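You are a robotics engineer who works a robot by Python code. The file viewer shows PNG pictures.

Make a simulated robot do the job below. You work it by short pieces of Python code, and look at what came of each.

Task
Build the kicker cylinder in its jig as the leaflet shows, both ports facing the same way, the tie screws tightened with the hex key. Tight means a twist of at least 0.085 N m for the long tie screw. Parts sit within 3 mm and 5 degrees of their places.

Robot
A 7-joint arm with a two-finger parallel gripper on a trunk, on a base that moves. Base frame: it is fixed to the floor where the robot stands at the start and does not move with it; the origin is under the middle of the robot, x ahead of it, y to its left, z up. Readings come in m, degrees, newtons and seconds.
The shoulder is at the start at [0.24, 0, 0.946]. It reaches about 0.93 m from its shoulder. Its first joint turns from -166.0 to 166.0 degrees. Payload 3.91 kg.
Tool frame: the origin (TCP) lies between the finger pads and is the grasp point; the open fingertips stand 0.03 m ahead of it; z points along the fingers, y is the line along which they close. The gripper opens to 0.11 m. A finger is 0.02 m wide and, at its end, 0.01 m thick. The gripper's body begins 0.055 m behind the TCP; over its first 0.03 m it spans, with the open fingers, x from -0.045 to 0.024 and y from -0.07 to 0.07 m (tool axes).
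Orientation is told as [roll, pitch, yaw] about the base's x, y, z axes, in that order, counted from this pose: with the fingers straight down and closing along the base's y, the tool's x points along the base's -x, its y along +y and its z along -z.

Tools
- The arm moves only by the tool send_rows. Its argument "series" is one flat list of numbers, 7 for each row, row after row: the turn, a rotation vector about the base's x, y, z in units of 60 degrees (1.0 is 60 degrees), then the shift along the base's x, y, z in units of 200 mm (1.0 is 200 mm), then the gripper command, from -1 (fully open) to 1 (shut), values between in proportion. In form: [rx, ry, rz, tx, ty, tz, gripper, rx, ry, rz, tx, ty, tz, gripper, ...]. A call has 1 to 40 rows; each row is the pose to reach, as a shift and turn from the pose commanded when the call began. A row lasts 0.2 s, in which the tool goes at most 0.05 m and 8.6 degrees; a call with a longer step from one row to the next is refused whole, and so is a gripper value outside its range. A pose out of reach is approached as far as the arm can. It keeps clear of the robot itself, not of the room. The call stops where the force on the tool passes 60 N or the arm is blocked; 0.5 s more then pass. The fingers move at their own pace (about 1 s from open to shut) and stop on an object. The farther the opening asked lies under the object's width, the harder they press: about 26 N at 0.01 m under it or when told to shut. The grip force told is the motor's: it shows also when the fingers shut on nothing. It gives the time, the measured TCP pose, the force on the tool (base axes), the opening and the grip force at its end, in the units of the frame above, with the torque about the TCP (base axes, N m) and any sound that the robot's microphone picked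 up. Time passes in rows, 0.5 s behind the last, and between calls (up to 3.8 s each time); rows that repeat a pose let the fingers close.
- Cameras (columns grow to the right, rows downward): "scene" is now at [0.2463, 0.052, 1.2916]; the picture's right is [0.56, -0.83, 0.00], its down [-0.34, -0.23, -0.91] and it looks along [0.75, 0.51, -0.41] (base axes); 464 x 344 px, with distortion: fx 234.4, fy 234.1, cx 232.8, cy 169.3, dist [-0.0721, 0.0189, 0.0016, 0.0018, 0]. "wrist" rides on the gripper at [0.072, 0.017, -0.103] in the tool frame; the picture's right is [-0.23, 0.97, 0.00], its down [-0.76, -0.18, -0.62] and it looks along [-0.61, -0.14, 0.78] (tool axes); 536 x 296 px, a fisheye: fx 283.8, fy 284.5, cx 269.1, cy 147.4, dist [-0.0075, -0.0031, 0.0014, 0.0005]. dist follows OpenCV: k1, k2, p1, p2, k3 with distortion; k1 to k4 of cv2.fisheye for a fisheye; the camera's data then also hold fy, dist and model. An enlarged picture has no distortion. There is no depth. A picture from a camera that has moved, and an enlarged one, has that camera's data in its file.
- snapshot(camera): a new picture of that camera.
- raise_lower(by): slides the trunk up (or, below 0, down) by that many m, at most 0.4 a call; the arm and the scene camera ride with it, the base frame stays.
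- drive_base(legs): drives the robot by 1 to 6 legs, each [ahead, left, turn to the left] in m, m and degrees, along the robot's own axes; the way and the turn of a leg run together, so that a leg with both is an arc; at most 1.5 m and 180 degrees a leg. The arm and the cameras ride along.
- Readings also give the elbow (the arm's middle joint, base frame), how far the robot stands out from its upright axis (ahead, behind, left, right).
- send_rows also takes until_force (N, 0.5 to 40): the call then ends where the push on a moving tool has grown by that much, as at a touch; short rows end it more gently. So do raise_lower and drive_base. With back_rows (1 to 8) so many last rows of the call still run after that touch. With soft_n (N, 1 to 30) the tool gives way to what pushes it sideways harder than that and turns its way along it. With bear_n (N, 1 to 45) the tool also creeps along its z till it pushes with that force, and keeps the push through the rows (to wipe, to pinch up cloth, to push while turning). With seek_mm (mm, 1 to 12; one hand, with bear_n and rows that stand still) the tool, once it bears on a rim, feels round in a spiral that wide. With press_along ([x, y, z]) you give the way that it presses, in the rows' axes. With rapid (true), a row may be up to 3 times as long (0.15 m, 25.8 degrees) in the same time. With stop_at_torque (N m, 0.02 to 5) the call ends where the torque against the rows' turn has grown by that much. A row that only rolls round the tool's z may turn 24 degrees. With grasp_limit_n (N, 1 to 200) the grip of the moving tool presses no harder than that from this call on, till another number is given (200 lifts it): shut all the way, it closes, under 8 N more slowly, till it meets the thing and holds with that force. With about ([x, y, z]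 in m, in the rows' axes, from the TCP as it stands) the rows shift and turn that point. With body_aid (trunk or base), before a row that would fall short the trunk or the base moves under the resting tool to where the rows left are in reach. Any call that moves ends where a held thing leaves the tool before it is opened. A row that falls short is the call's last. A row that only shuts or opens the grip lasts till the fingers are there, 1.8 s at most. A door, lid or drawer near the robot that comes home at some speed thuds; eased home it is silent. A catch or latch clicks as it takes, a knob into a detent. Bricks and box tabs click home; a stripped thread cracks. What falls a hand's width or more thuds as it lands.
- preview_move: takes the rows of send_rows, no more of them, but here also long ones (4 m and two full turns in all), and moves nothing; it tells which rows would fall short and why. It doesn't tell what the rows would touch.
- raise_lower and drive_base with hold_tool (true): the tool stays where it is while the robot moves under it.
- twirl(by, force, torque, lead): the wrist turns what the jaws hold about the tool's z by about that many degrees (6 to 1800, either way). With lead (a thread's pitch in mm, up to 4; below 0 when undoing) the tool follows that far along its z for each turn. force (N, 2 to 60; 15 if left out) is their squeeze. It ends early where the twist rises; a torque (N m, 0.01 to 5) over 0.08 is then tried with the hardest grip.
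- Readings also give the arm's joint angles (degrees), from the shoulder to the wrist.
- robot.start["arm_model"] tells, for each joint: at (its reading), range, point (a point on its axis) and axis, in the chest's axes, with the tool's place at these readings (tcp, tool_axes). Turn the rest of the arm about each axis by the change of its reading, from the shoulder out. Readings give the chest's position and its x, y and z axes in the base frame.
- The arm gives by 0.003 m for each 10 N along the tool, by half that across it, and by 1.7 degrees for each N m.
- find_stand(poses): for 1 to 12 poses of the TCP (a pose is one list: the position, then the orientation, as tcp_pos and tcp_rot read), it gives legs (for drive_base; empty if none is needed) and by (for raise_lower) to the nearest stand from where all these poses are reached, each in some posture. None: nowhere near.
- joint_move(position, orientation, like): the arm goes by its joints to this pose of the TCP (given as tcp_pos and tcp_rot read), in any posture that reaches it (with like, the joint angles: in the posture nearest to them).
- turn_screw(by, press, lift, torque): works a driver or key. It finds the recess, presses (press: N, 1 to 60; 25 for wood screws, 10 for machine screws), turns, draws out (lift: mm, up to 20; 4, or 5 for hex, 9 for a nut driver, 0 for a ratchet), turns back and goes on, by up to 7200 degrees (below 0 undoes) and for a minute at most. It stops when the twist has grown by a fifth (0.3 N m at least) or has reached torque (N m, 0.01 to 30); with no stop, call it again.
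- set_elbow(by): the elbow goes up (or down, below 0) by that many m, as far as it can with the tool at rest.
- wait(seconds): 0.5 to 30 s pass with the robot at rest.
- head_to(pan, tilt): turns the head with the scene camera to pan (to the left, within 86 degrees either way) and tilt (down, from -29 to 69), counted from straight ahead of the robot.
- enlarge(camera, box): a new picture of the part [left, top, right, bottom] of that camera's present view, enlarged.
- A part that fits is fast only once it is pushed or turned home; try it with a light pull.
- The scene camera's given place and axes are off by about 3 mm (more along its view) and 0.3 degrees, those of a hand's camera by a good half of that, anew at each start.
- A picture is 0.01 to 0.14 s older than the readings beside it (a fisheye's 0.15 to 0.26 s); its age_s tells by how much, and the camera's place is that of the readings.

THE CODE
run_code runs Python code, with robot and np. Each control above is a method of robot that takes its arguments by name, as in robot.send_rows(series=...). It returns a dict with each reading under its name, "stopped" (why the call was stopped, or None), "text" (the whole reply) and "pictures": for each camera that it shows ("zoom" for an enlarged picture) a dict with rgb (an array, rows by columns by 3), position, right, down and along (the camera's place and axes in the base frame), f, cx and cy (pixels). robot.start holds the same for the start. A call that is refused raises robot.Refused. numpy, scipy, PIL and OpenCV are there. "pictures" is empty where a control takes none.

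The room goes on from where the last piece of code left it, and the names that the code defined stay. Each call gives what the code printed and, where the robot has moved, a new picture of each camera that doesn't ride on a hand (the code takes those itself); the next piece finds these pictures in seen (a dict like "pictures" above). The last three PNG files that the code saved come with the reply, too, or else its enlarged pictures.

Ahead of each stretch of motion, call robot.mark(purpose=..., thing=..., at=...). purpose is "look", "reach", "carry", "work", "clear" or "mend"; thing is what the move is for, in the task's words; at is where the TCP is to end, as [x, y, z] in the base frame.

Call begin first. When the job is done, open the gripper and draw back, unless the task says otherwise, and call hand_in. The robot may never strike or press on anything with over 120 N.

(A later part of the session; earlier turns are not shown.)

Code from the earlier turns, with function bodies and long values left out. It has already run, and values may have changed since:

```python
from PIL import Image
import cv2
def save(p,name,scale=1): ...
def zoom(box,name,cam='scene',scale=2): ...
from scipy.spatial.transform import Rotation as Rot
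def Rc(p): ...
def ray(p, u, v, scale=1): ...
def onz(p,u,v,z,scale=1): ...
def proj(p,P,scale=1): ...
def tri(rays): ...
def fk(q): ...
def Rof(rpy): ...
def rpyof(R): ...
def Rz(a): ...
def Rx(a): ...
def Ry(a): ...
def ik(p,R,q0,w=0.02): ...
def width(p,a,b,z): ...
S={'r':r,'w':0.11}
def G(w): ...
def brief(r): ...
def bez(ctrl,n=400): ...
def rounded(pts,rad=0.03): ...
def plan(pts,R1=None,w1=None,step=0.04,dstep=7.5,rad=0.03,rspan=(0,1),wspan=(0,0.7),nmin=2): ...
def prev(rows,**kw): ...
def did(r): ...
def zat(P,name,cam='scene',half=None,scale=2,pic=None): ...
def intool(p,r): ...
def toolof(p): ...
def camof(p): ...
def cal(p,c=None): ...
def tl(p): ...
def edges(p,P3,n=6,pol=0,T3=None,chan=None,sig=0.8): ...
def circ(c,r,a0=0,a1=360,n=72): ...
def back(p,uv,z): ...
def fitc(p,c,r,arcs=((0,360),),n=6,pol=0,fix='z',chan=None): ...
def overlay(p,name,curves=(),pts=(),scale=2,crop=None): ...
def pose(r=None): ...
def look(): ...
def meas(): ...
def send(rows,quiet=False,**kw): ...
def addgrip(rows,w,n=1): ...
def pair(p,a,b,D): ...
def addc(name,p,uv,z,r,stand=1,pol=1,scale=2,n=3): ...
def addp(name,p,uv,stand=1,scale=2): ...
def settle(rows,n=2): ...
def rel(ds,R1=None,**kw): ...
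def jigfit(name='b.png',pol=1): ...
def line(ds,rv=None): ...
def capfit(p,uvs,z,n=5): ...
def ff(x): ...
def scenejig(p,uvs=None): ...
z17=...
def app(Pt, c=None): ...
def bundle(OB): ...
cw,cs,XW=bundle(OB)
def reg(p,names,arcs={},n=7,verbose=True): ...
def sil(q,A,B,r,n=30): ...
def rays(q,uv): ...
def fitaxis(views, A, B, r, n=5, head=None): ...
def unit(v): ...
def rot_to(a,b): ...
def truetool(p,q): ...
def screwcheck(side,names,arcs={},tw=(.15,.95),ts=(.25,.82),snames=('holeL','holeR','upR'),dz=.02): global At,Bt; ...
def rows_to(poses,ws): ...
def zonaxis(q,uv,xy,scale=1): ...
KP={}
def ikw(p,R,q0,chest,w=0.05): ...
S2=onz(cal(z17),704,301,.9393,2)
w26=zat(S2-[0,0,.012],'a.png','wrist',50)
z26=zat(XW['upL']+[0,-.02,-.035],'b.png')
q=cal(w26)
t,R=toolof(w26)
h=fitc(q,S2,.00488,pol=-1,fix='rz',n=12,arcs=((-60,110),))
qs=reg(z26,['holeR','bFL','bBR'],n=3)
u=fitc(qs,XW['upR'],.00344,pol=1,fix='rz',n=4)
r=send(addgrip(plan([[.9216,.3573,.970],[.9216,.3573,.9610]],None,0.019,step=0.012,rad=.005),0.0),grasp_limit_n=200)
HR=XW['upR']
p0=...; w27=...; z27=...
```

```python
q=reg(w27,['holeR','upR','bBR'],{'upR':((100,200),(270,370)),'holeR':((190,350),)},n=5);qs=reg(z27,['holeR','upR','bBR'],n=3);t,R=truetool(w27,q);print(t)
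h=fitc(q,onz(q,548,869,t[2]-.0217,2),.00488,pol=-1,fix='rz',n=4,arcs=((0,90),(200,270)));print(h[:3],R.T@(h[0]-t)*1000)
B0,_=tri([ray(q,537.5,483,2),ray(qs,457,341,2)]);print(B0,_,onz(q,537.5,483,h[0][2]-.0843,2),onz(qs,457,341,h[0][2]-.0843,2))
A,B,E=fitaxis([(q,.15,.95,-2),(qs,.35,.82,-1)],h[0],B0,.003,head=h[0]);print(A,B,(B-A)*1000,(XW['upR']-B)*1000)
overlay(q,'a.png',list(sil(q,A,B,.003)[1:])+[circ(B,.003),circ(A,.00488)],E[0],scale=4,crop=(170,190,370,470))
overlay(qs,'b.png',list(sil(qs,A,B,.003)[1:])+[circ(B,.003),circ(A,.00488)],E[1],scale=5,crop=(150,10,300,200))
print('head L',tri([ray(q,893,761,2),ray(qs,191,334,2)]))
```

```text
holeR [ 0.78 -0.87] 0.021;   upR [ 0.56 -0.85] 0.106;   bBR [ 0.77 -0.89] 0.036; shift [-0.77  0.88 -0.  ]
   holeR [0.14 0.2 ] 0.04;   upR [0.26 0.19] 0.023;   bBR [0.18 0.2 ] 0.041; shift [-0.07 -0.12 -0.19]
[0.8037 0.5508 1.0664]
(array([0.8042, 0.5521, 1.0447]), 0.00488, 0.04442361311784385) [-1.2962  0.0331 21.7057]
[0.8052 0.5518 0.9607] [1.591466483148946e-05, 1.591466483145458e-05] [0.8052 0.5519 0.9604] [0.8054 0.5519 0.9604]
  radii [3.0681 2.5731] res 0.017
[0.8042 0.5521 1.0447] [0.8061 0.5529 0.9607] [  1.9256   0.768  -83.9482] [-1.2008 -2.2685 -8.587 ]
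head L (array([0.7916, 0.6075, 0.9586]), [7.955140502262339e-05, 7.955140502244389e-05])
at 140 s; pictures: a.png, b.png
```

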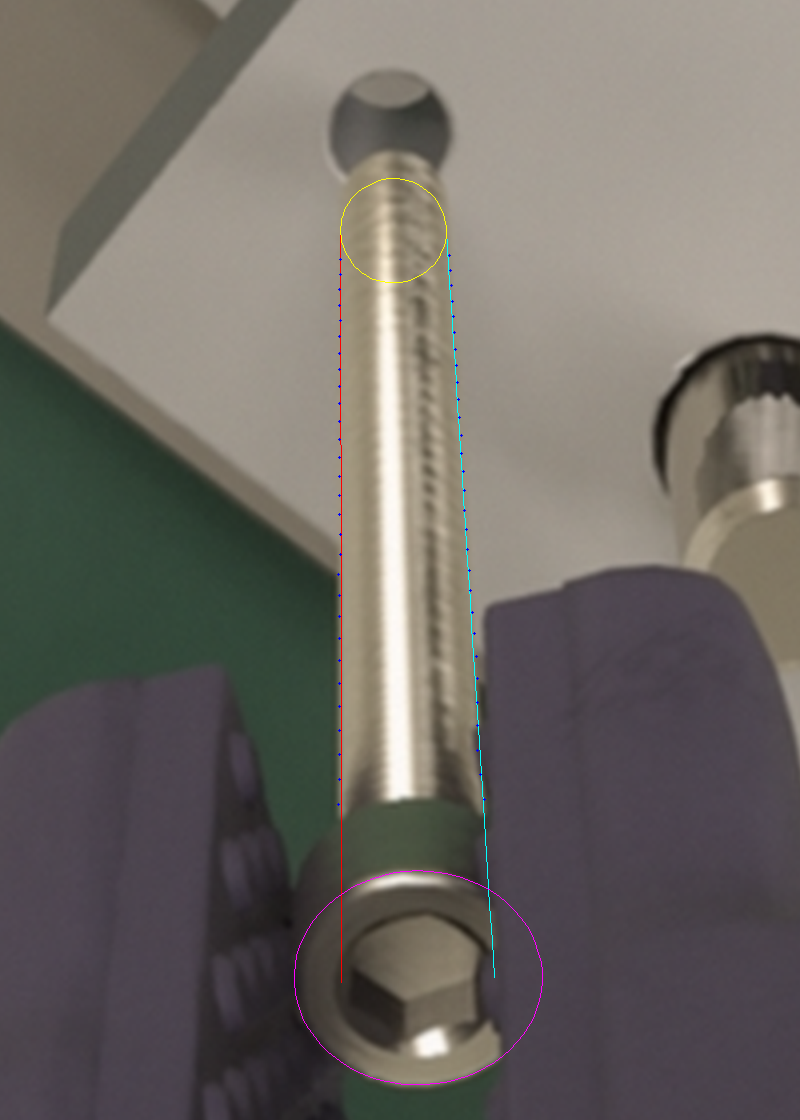

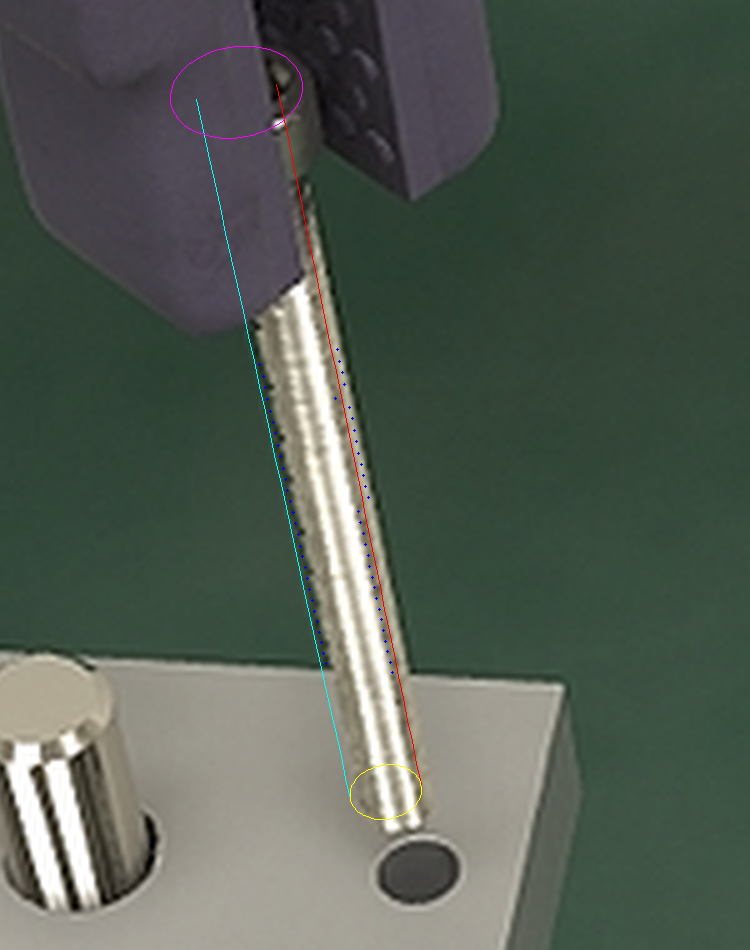

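```python
A=h[0]+[.00015,-.0002,0];B=np.array([.8052,.5518,.9605]);At,Bt=R.T@(A-t),R.T@(B-t)
dirR=unit(XW['holeR']-XW['upR']);Q=rot_to(B-A,dirR);rv=Rot.from_matrix(Q).as_rotvec(degrees=True)
d=(XW['upR']-dirR*.0083+Q@(t-B)-t)*1000-[.4,0,0];d[2]=0;print(d,rv)
zs=[1.5,4,6,8,10.5,13.5,17,22,27,32,37,42,47,52,57,62,67,72,76,78]
r=send(settle(line([d+dirR*z for z in zs],[rv]*len(zs))),until_force=3.5)
w28=zat(HR+[0,0,-.02],'a.png','wrist',70);z28=zat(HR+[0,.02,-.035],'b.png');w28h=zat(XW['holeR'],'c.png','wrist',44)
```

```text
[ 0.8202 -1.6306  0.    ] [0.2258 0.7996 0.0012]
time_s: 144.6 | tcp_pos: [0.806, 0.5498, 0.987] | tcp_rot: [0.8, 0.0, 66.1] | wrist_force: [0.0, 0.7, -0.3] | mean force: [0.07, -0.45, -0.13] | ft_torque: [0.03, 0.02, -0.01] | gripper_width: 0.0087 | grasp_force: 26.2 | joint angles: [30.9, 104.5, -75.8, 125.8, -69.3, 92.2, -149.5] | elbow: [0.8169, 0.1909, 1.1616] | joints allow a turn about the tool's z of: [330.0, -20.0] | chest position: [0.4035, 0.343, 1.0637]
   cam-tool [0.8062 0.5512 0.9855] [ 0.8   0.04 66.07] err mm [ 0.8  2.  -2. ] [ 0.06 -0.06  0.06]
at 145 s; pictures: scene, a.png, b.png, c.png
```

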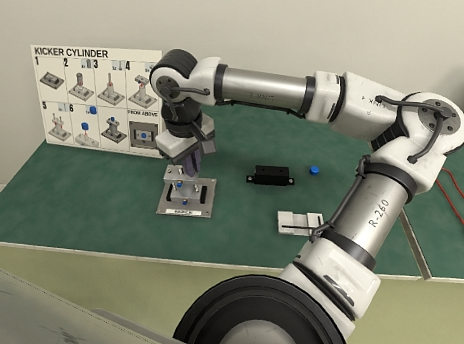

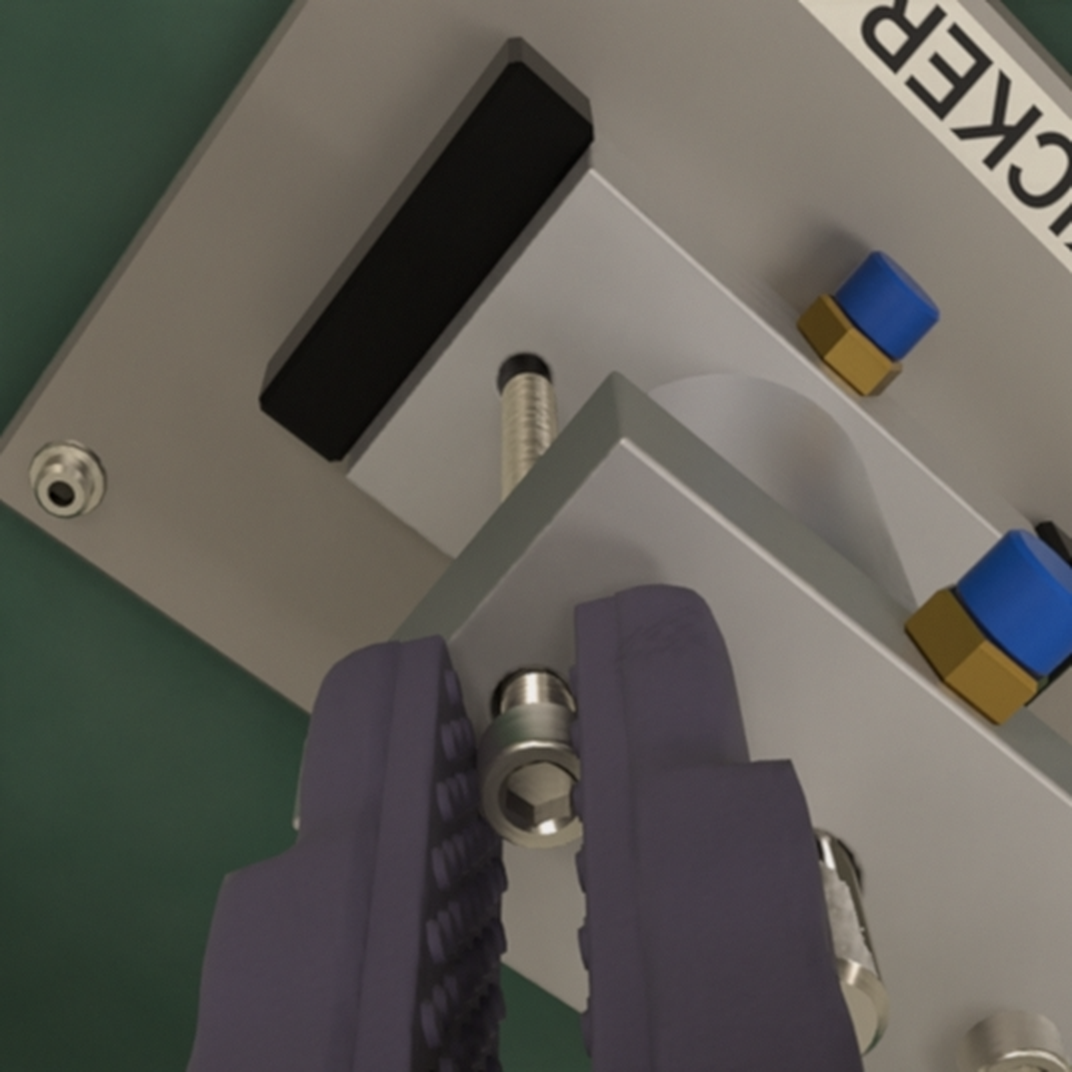

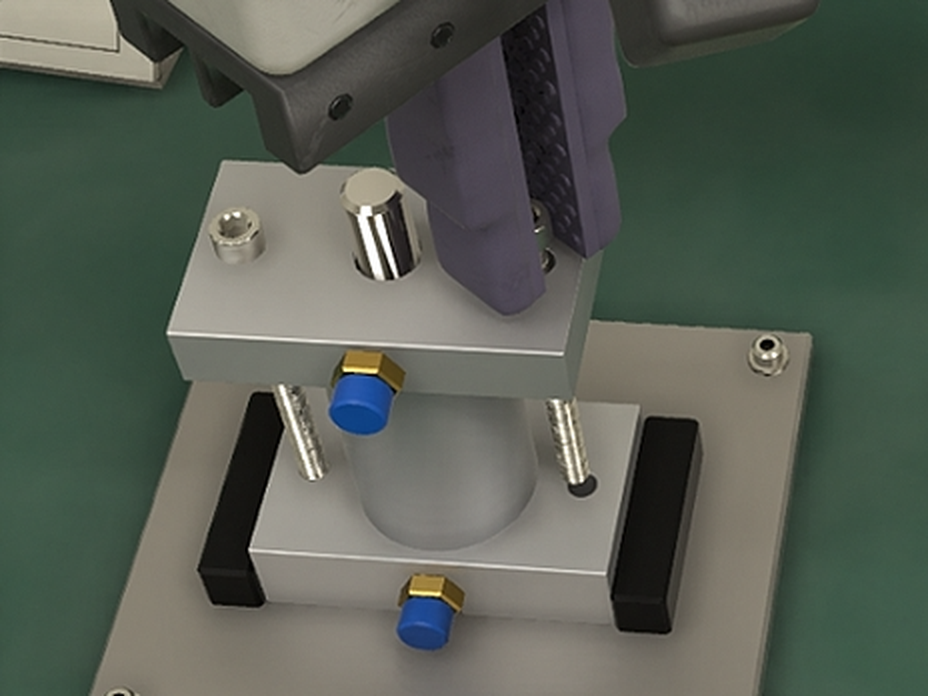

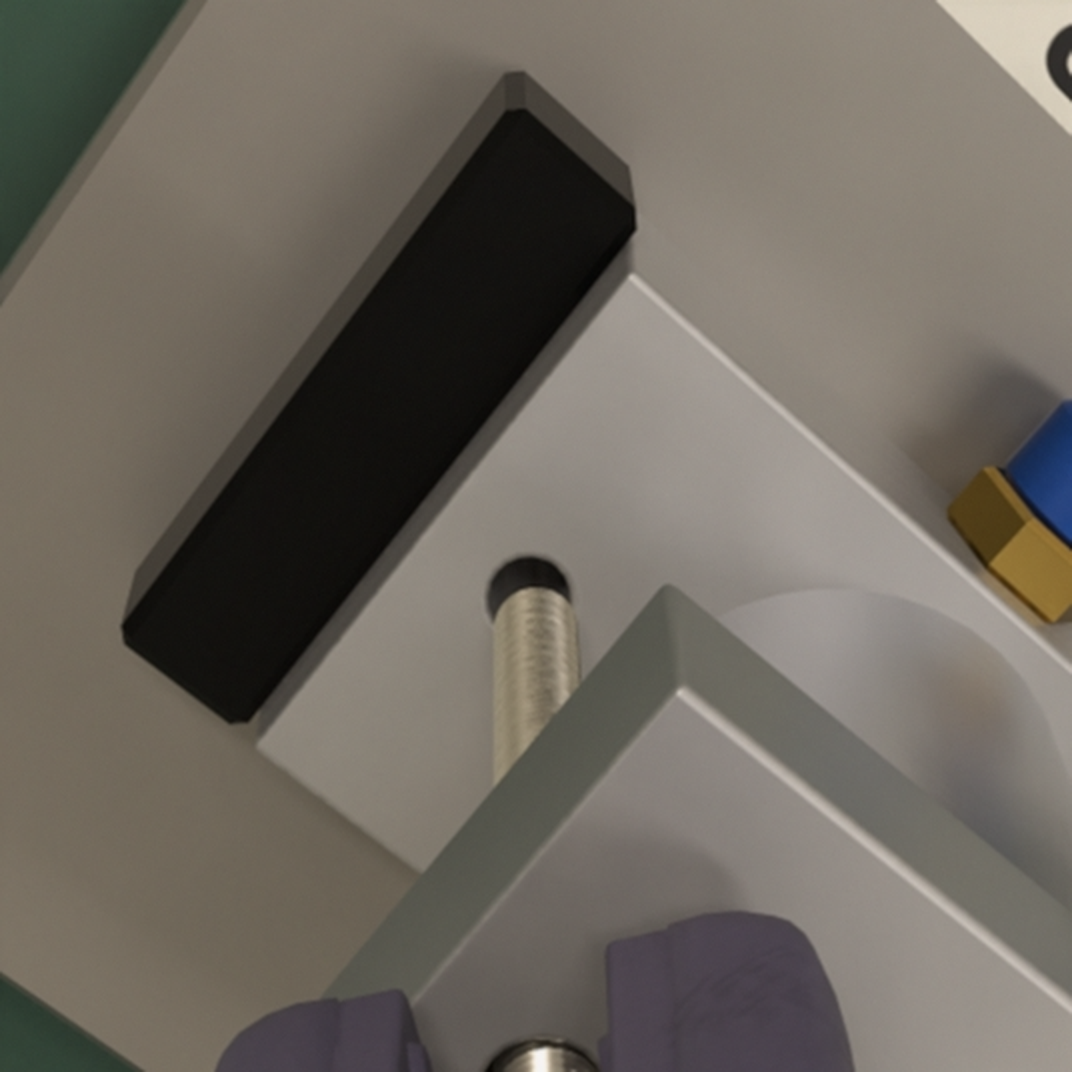

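```python
q=reg(w28,['holeR','bBR'],{'holeR':((150,320),)},n=5);qs=reg(z28,['holeR','bBR'],{'holeR':((150,330),)},n=3);t,R=truetool(w28,q);print(t,t+R@At,t+R@Bt)
qh=cal(w28h);qh['position']=q['position']
print(tri([ray(qh,533,627,2),ray(qs,574,474,2)]))
for z in(.879,.880,.881):print(z,(XW['holeR']-onz(qh,533,627,z,2))*1000,(XW['holeR']-onz(qs,574,474,z,2))*1000)
save(z28,'a.png',8);Image.open('a.png').crop((2100,1700,2500,2100)).resize((800,800)).save('a.png')
```

```text
holeR [ 1.19 -0.1 ] 0.018;   bBR [0.79 0.12] 0.03; shift [-1.49 -0.37  1.57]
   holeR [0.17 0.24] 0.034;   bBR [0.12 0.31] 0.026; shift [-0.19 -0.29  0.07]
[0.8048 0.5508 0.9871] [0.8051 0.5519 0.9654] [0.8048 0.5519 0.8812]
(array([0.8051, 0.5522, 0.8801]), [0.0002851195422715485, 0.00028511954227123835])
0.879 [-0.7319 -1.4203 -1.675 ] [-1.0943 -2.1067 -1.675 ]
0.88 [-0.5204 -1.1278 -2.675 ] [-0.4894 -1.7223 -2.675 ]
0.881 [-0.3088 -0.8353 -3.675 ] [ 0.1156 -1.338  -3.675 ]
at 145 s; pictures: a.png
```

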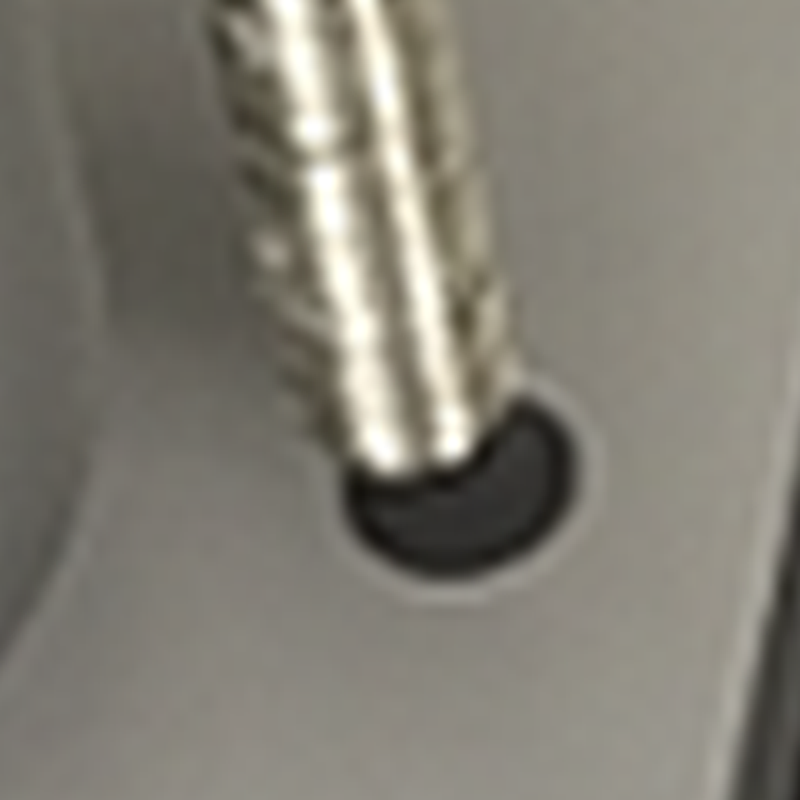

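```python
c0=pose()[0].copy()
r=send(settle(line([[-.3,-.85,0],[-.3,-.85,-.5],[-.3,-.85,-1.7],[-.3,-.85,-2.9],[-.3,-.85,-3.6]])),until_force=5)
w29=zat(HR+[0,0,-.02],'a.png','wrist',70);z29=zat(HR+[0,.02,-.035],'b.png')
q=reg(w29,['bBR']);t,R=truetool(w29,q);print(t,t+R@At,pose()[0])
```

```text
time_s: 146.2 | tcp_pos: [0.8055, 0.5482, 0.9839] | tcp_rot: [0.8, -0.1, 66.1] | wrist_force: [-1.5, 0.0, -0.2] | mean force: [-1.6, 0.19, -0.51] | ft_torque: [0.05, 0.01, -0.02] | gripper_width: 0.0086 | grasp_force: 25.7 | joint angles: [31.2, 104.3, -76.0, 126.2, -69.5, 92.1, -149.5] | elbow: [0.8179, 0.184, 1.1626] | joints allow a turn about the tool's z of: [330.0, -20.0] | chest position: [0.4034, 0.3429, 1.0637]
   cam-tool [0.8054 0.5489 0.9841] [ 0.8  -0.02 66.13] err mm [0.2 0.6 0.2] [ 0.12 -0.07  0.13]
   bBR [ 1.13 -0.55] 0.045; shift [-0.98  0.61 -0.32]
[0.8044 0.5495 0.9838] [0.8048 0.5507 0.9621] [0.8052 0.5483 0.9839]
at 146 s; pictures: scene, a.png, b.png
```

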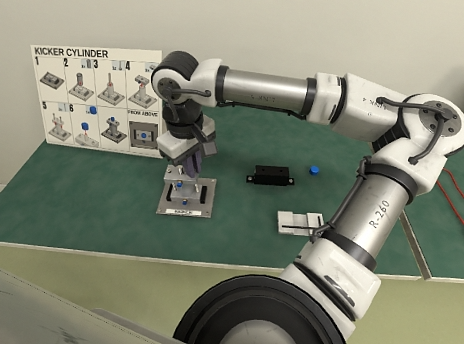

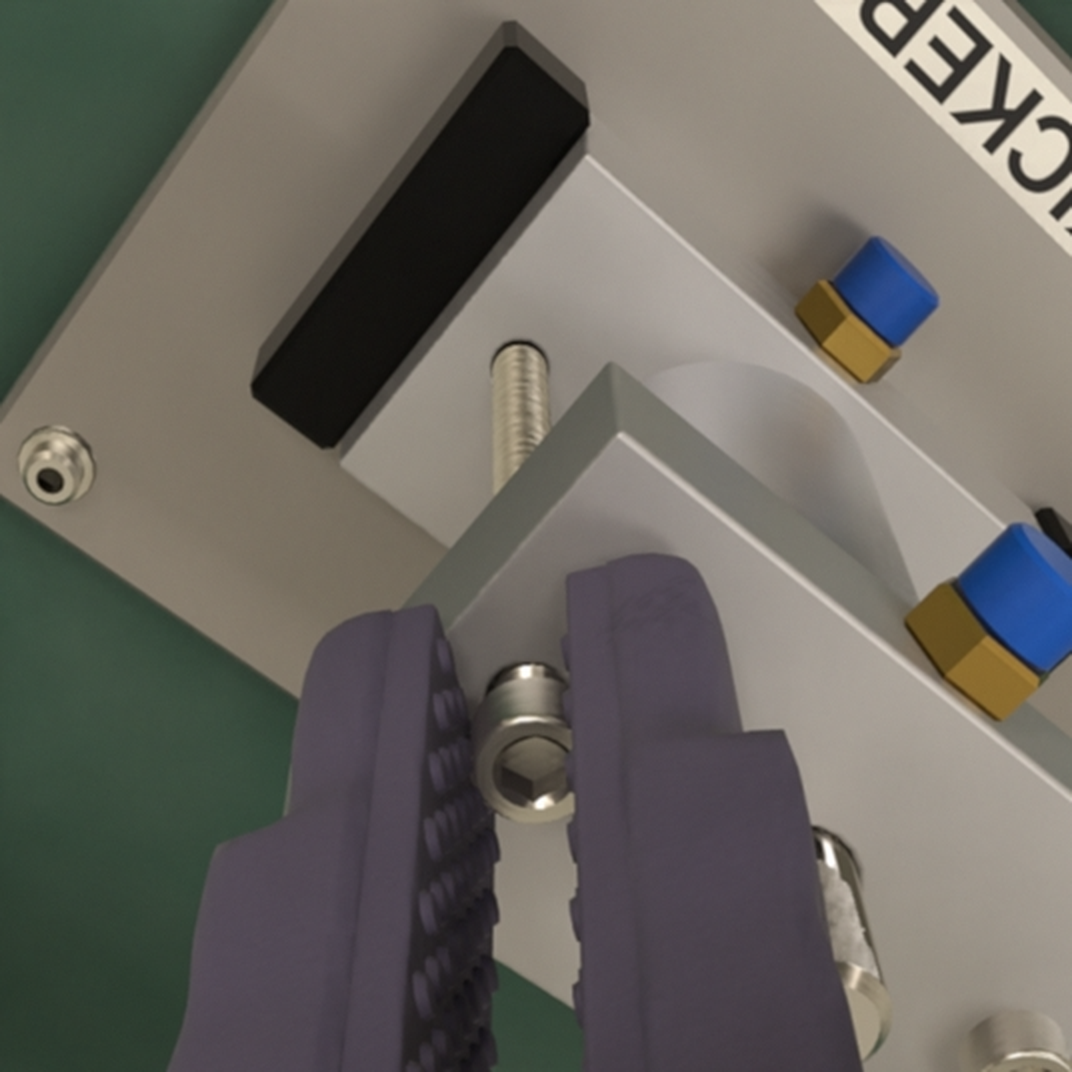

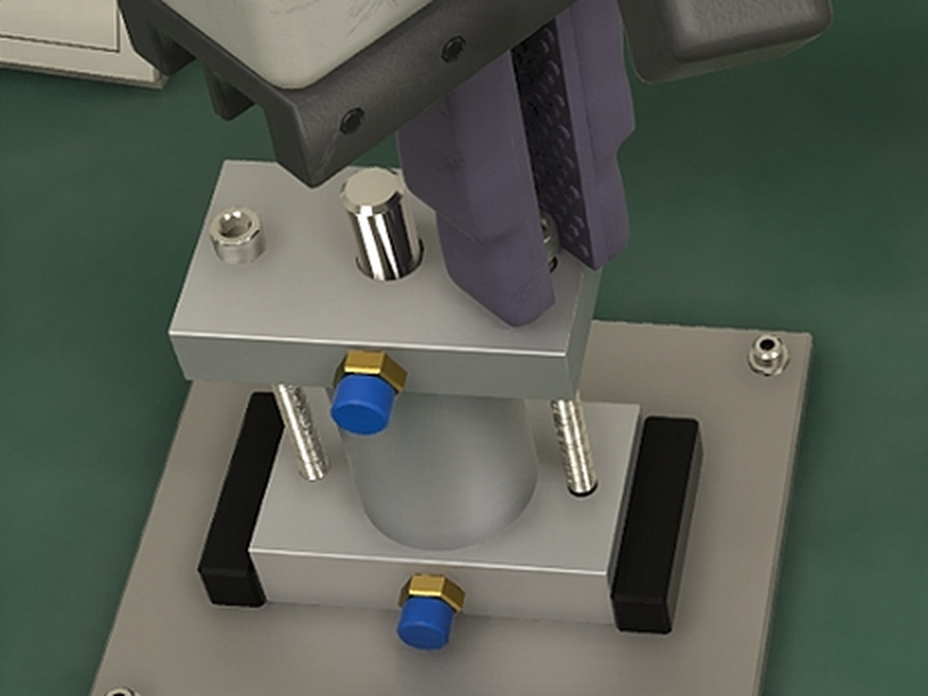

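```python
robot.mark(purpose='work',thing='second tie screw',at=[0.8046,0.5508,0.9835])
ab=R@At;n=23
rows=line([[-.2,0,-.6-.5*i/n] for i in range(1,n+1)],[np.array([0,0,-190.])*i/n for i in range(1,n+1)])
r=send(settle(rows),about=[float(x) for x in ab],stop_at_torque=0.08)
w30=zat(HR*.7+XW['upL']*.3+[0,0,-.025],'a.png','wrist',105);z30=zat(HR+[0,.02,-.035],'b.png');print(pose()[0])
```

```text
time_s: 151.4 | tcp_pos: [0.806, 0.551, 0.9844] | tcp_rot: [0.8, -0.2, -124.2] | wrist_force: [-1.3, 2.8, 3.2] | mean force: [-2.73, 2.36, 2.78] | ft_torque: [0.04, 0.03, -0.02] | gripper_width: 0.0088 | grasp_force: 25.6 | joint angles: [31.0, 108.2, -77.8, 126.1, -68.8, 89.4, 40.4] | elbow: [0.8108, 0.1899, 1.1846] | joints allow a turn about the tool's z of: [130.0, -220.0] | chest position: [0.4032, 0.343, 1.0634]
   cam-tool [0.8063 0.5521 0.9843] [   0.93   -0.09 -124.31] err mm [0.4 1.6 1.5] [-0.23  0.03 -0.32]
[0.8059 0.5505 0.9828]
at 151 s; pictures: scene, a.png, b.png
```

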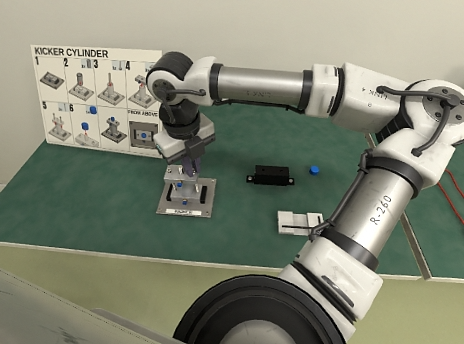

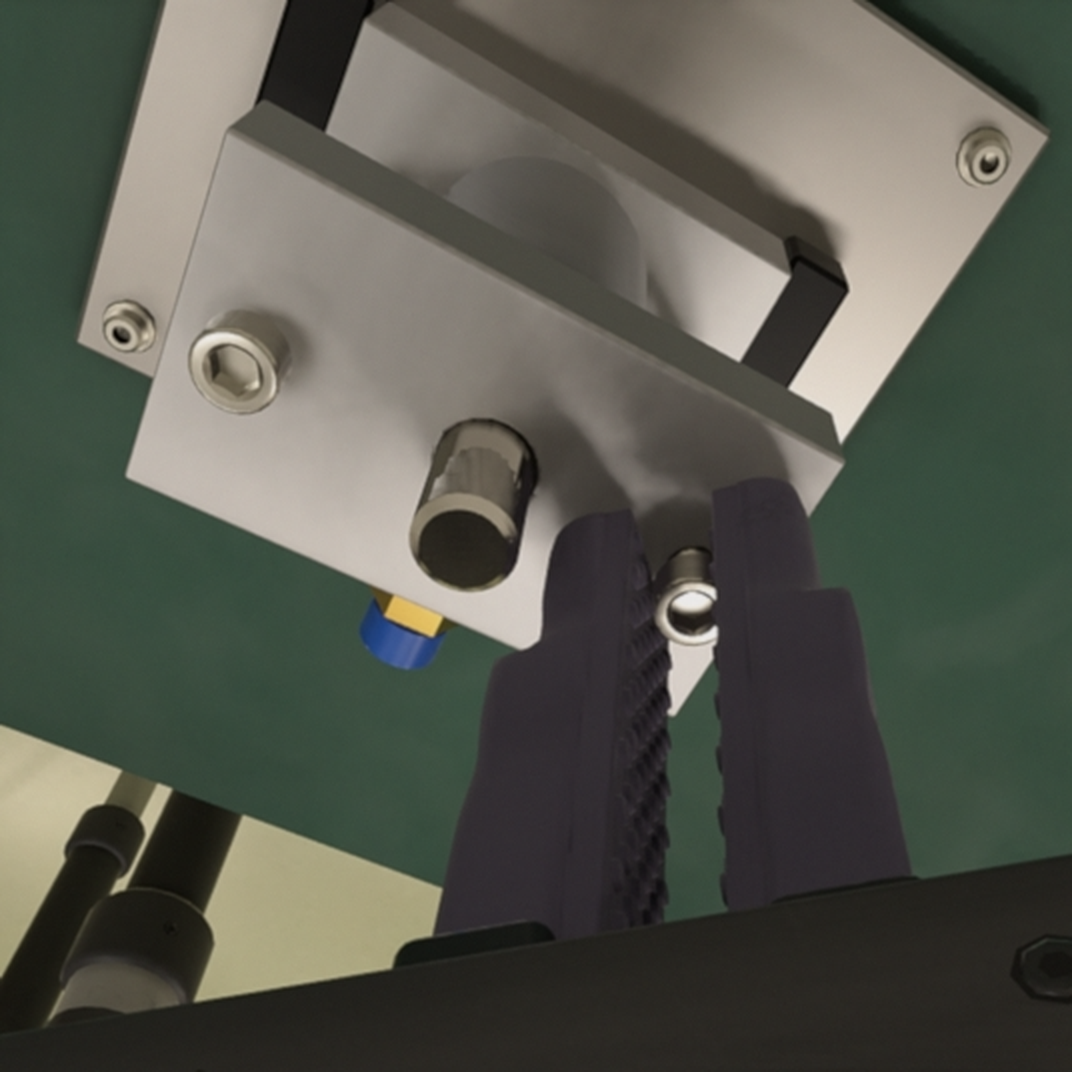

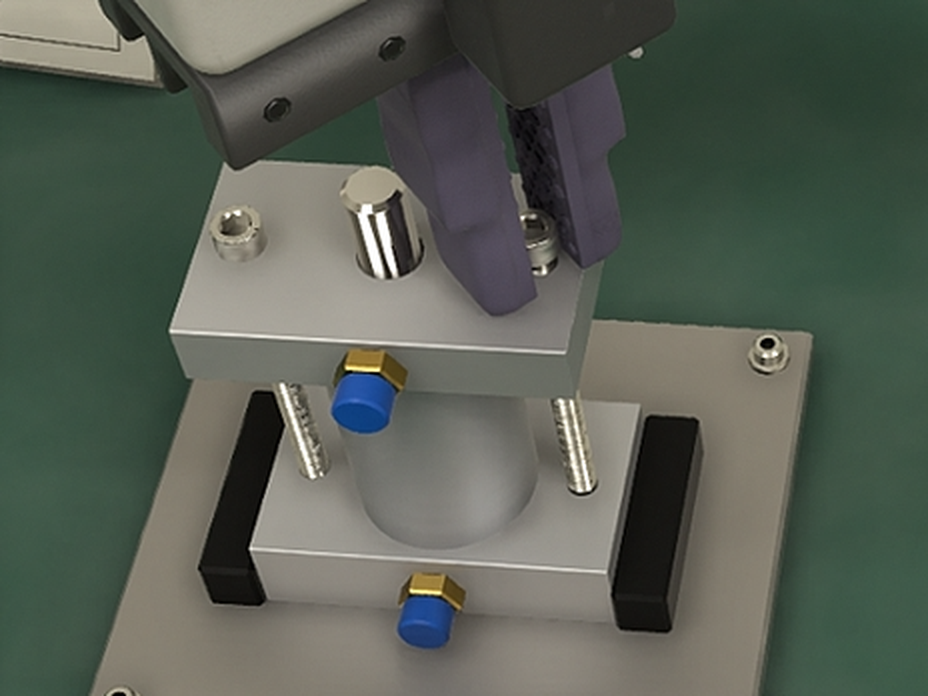

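```python
S['cmd']=(pose()[0]+[-.0003,.0012,.0002],pose()[1])
def ease(a,b,mx=23.5):
    for n in range(2,40):
        k=np.arange(n)+.5;v=np.minimum(1,np.minimum(k,n-k)/1.2);f=np.cumsum(v)/v.sum()
        if np.diff(np.r_[0,f]).max()*abs(b-a)<=mx: return list(a+(b-a)*f)
def stroke(P,ycur,y0,y1,first=False):
    seq=([(ycur,.014)] if first else [])+[(y,.014) for y in ease(ycur,y0)]+[(y0,0)]+[(y,0) for y in ease(y0,y1)]+[(y1,.014)]
    rows=rows_to([(P,Rof([0,0,y])) for y,_ in seq],[w for _,w in seq])
    r=send(rows,quiet=True,grasp_limit_n=10);print(r['time_s'],r['stopped'],r['wrist_force'],r['gripper_width'],r['joint angles'],((meas()[0]-P)*1000).round(1));return r
PRr=np.array([.8046,.5508,.9850])
send(rows_to([pose()],[.014]),quiet=True)
r=stroke(PRr,-124,62,-193,True)
for i in range(2):
    if not r['stopped']: r=stroke(PRr,-193,62,-193)
w31=zat(HR*.7+XW['upL']*.3+[0,0,-.025],'a.png','wrist',105);z31=zat(HR+[0,.02,-.035],'b.png')
```

```text
159.4 None [0.3, 0.2, -0.4] 0.014 [31.9, 108.7, -77.8, 126.5, -67.7, 88.2, 108.7] [-0.1 -0.6  0.6]
166.2 None [-0.8, 0.2, 0.4] 0.014 [32.3, 108.8, -77.8, 126.3, -67.6, 88.1, 108.3] [ 0.9 -3.1 -0.6]
173.1 None [0.1, 0.5, -0.4] 0.014 [32.0, 110.1, -78.6, 126.2, -67.0, 87.0, 107.9] [-0.2 -0.  -0.9]
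at 173 s; pictures: scene, a.png, b.png
```

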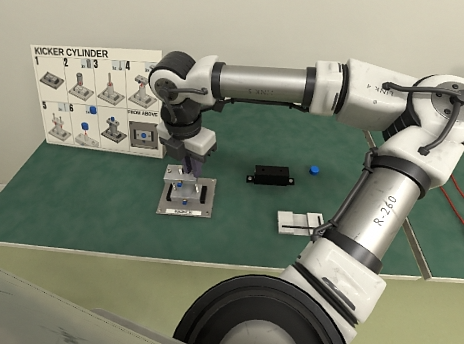

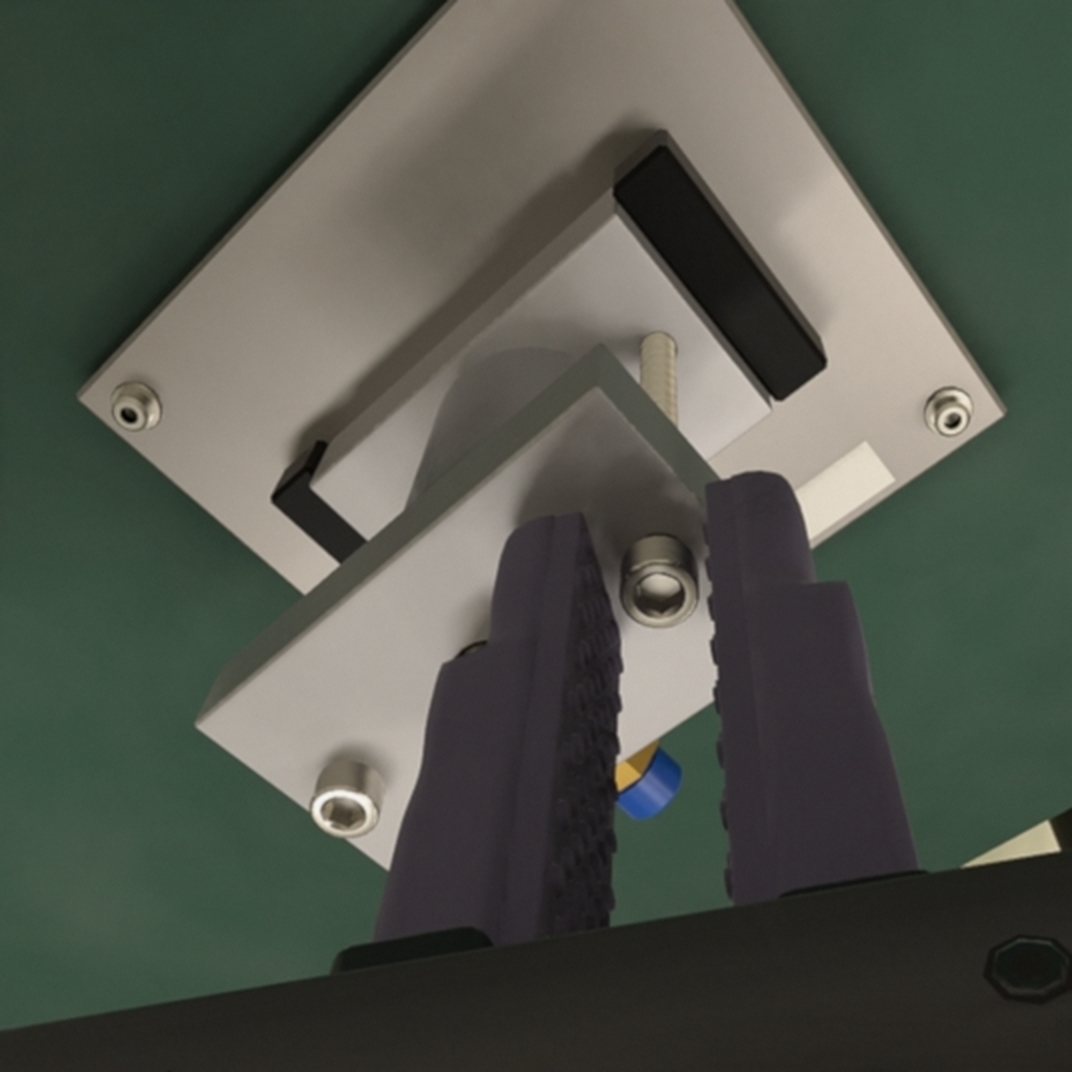

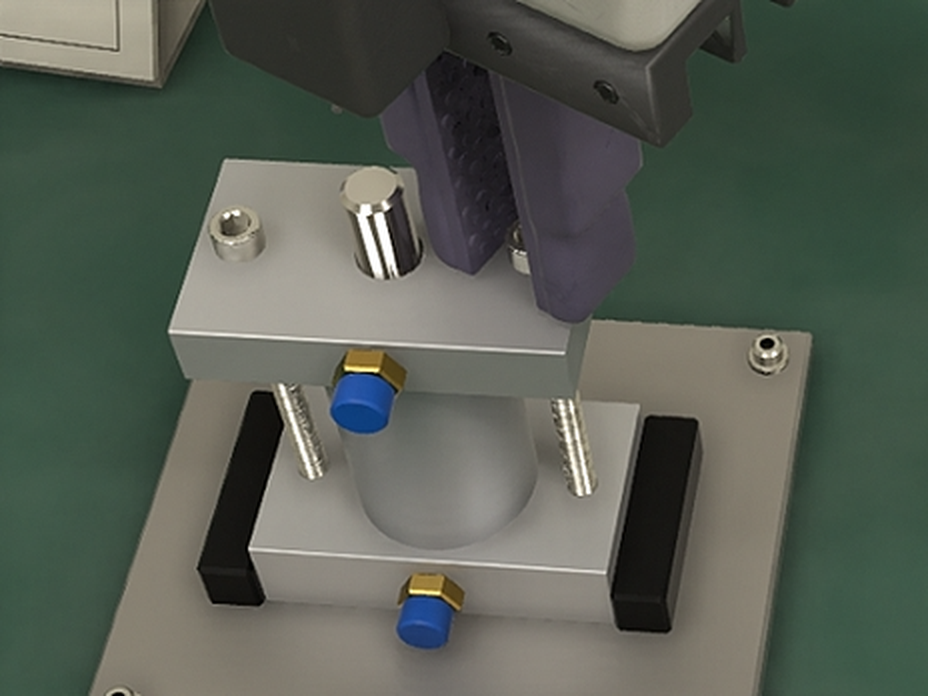

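```python
def headz(p,names,uvR=None):
    q=reg(p,names,n=4);t,R=truetool(p,q);print(t)
    for s in'LR':
        H=XW['hole'+s]+[0,0,.082];pz=zat(H,'h'+s+'.png','wrist',44);qz=cal(pz);qz['position']=q['position']
        c0=onz(q,*uvR,H[2],2) if (s=='R' and uvR) else H
        h=fitc(qz,c0,.0033,pol=0,fix='z',n=3);X=zonaxis(qz,proj(qz,h[0])[0],H[:2]);print(s,h[:3],X,R.T@(X-t)*1000)
        overlay(qz,'h'+s+'.png',[circ(h[0],h[1])],scale=3,crop=(168,168,368,368))
headz(w31,['bBL','bFR'],(660,595))
```

```text
bBL [-0.43  1.22] 0.098;   bFR [-0.49  0.37] 0.071; shift [ 0.39 -0.37 -0.18]
[0.8048 0.5504 0.9839]
L (array([0.7917, 0.6073, 0.9593]), np.float64(0.003257546284590383), 0.014443903791917442) [0.7916 0.6074 0.9592] [-25.6283 -52.5494  24.8866]
R (array([0.8037, 0.5512, 0.9593]), np.float64(0.0033153802656676035), 0.011604377359028485) [0.8046 0.5507 0.961 ] [-0.1567 -0.2927 22.9112]
at 173 s; pictures: hL.png, hR.png
```

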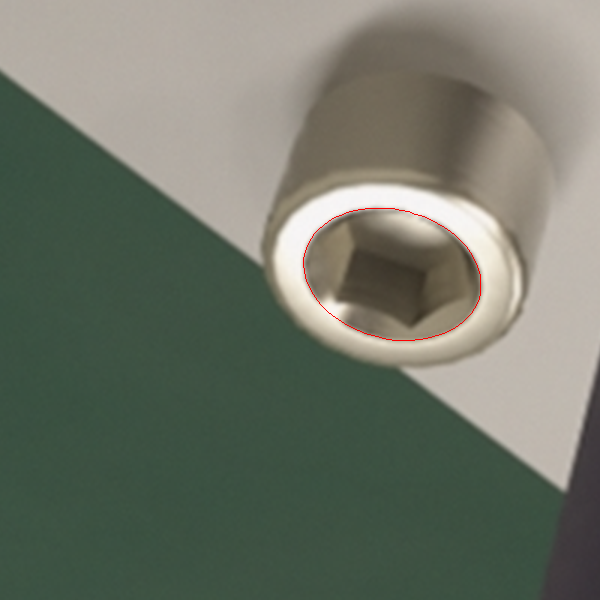

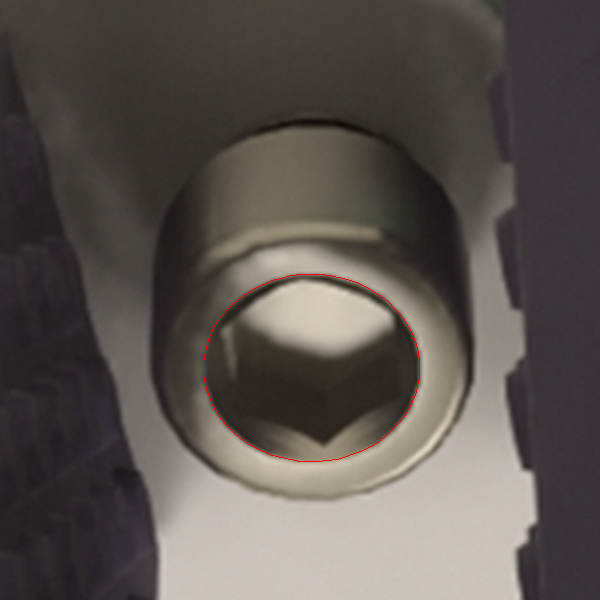

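```python
def stroke(P,ycur,y0,y1,lim=10):
    seq=[(y,.014) for y in ease(ycur,y0)]+[(y0,0)]+[(y,0) for y in ease(y0,y1)]+[(y1,.014)]
    rows=rows_to([(P,Rof([0,0,y])) for y,_ in seq],[w for _,w in seq])
    r=send(rows,quiet=True,grasp_limit_n=lim);print(r['time_s'],r['stopped'],r['wrist_force'],r['gripper_width'],r['joint angles'],((meas()[0]-P)*1000).round(1));return r
PRr=np.array([.8046,.5510,.9846])
r=stroke(PRr,-193,66,-214)
if not r['stopped']: r=stroke(PRr,-214,66,-214)
if not r['stopped']: r=stroke(PRr,-214,66,-109,6)
w32=zat(HR*.7+XW['upL']*.3+[0,0,-.025],'a.png','wrist',105);z32=zat(HR+[0,.02,-.035],'b.png');z32k=zat(KP['mark']+[.015,0,0],'c.png')
```

```text
179.9 None [-0.2, 0.6, 0.4] 0.0139 [32.2, 110.3, -78.7, 126.2, -66.9, 86.6, 128.9] [ 0.1  0.4 -1.5]
187.2 None [-0.3, -0.5, 0.2] 0.0141 [31.4, 106.8, -77.3, 126.2, -68.6, 89.9, 130.1] [ 0.4 -1.5 -1.5]
193.8 None [0.2, 0.3, 0.2] 0.0151 [31.3, 107.7, -77.4, 126.2, -68.6, 89.8, 25.2] [ 0.9  0.3 -0.6]
at 194 s; pictures: scene, a.png, b.png, c.png
```

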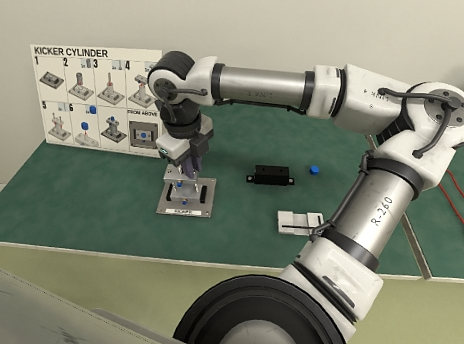

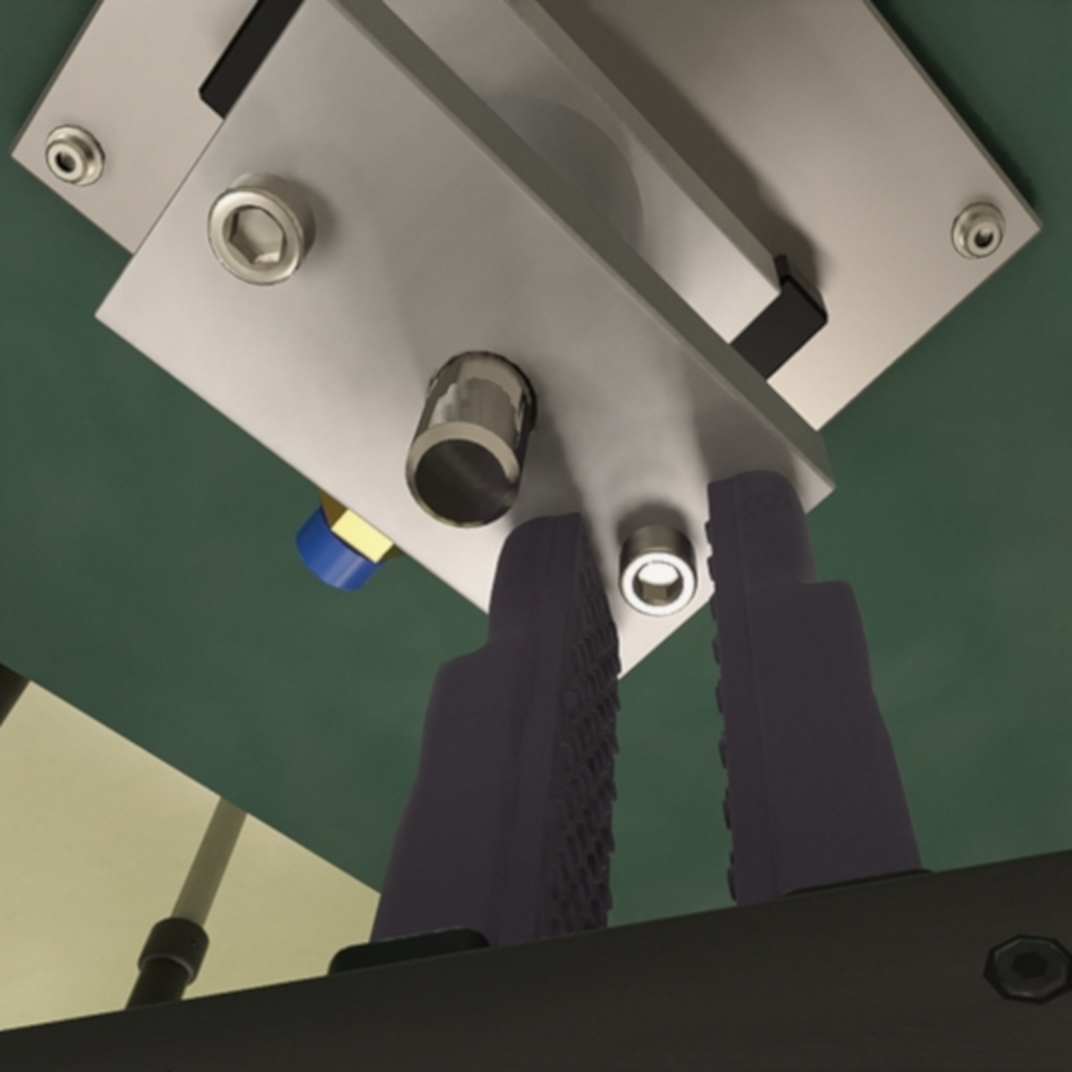

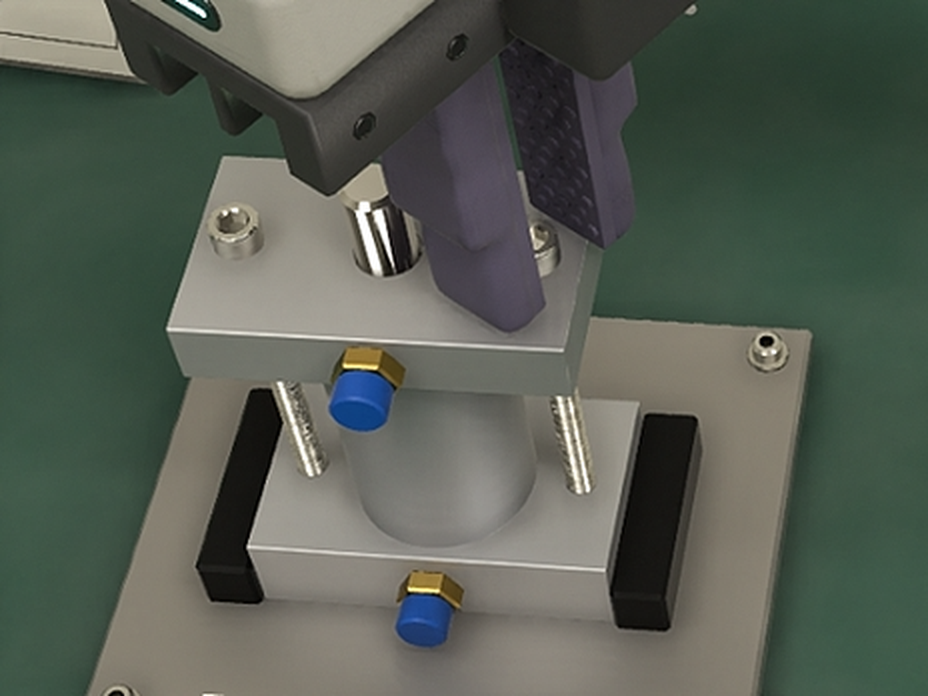

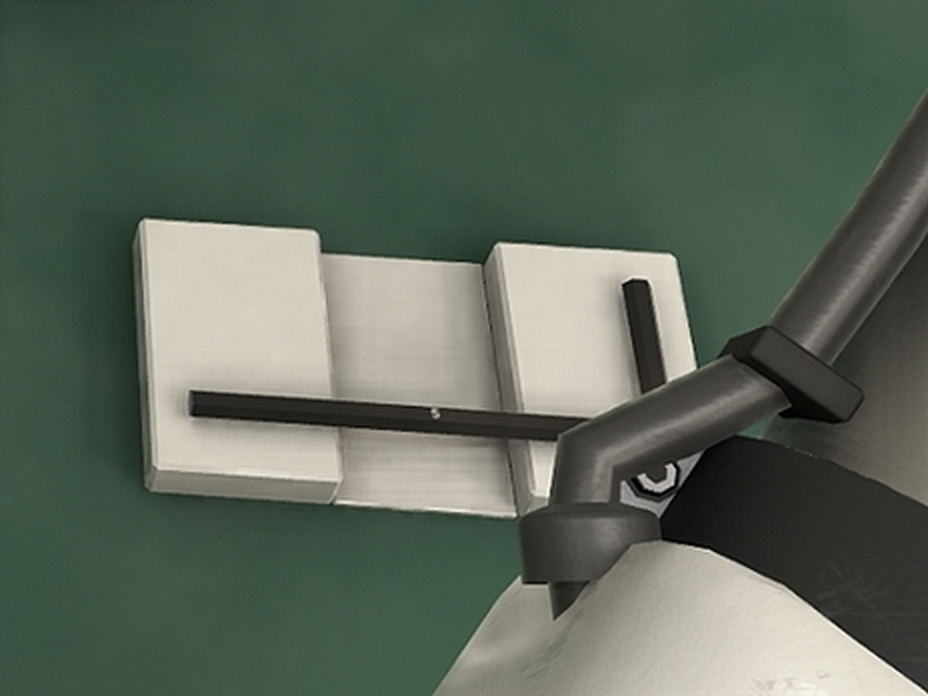

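```python
q=reg(w32,['bFL','bBR'],n=4)
def rect(q,c,half=.006,N=480,ex=np.array([1.,0,0]),ey=np.array([0,1.,0])):
    g=np.linspace(-half,half,N);U,V=np.meshgrid(g,-g);P=np.array(c)+U.reshape(-1,1)*ex+V.reshape(-1,1)*ey;uv=proj(q,P).astype('float32')
    return cv2.remap(q['rgb'],uv[:,0].reshape(N,N),uv[:,1].reshape(N,N),cv2.INTER_CUBIC)
ims=[]
for s in'LR':
    H=XW['hole'+s]+[0,0,.0813];pz=zat(H,'a.png','wrist',44);qz=cal(pz);qz['position']=q['position']
    h=fitc(qz,H,.0033,pol=0,fix='z',n=5);X=zonaxis(qz,proj(qz,h[0])[0],H[:2]);print(s,h[:3],X);ims.append(rect(qz,h[0]))
Image.fromarray(np.hstack(ims)).save('a.png')
TH=62;KA=12.85
Rp=Rz(KA)@Rx(TH)@Rof([0,0,-90]);ks=Rz(KA)[:,1]
KM=np.array([.7909,.2793,.8627])
corner=KM+ks*.007;corner[2]=.8538
PK=corner-.03*Rp[:,2]+.01*Rp[:,0];print(PK,'body corner',PK-.055*Rp[:,2]-.045*Rp[:,0])
p0=pose()[0]
rowsK=settle(plan([[p0[0],p0[1],1.012],PK+[0,0,.09],PK+[0,0,.02]],Rp,0.022,rad=[.018,.06],rspan=(.12,.9),wspan=(.2,.7),step=.035));print(len(rowsK));prev(rowsK)
```

```text
bFL [0.2  1.21] 0.032;   bBR [0.42 1.42] 0.016; shift [-0.34 -1.29 -0.04]
L (array([0.7917, 0.6071, 0.9586]), np.float64(0.0031063745351370487), 0.05956405391833791) [0.7916 0.6071 0.9584]
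R (array([0.8046, 0.5507, 0.9586]), np.float64(0.003746729446158246), 0.06630080841059155) [0.8047 0.5508 0.9587]
[0.7942 0.2649 0.8767] body corner [0.8097 0.1969 0.8628]
17
every row is in reach
at 194 s; pictures: scene, a.png
```

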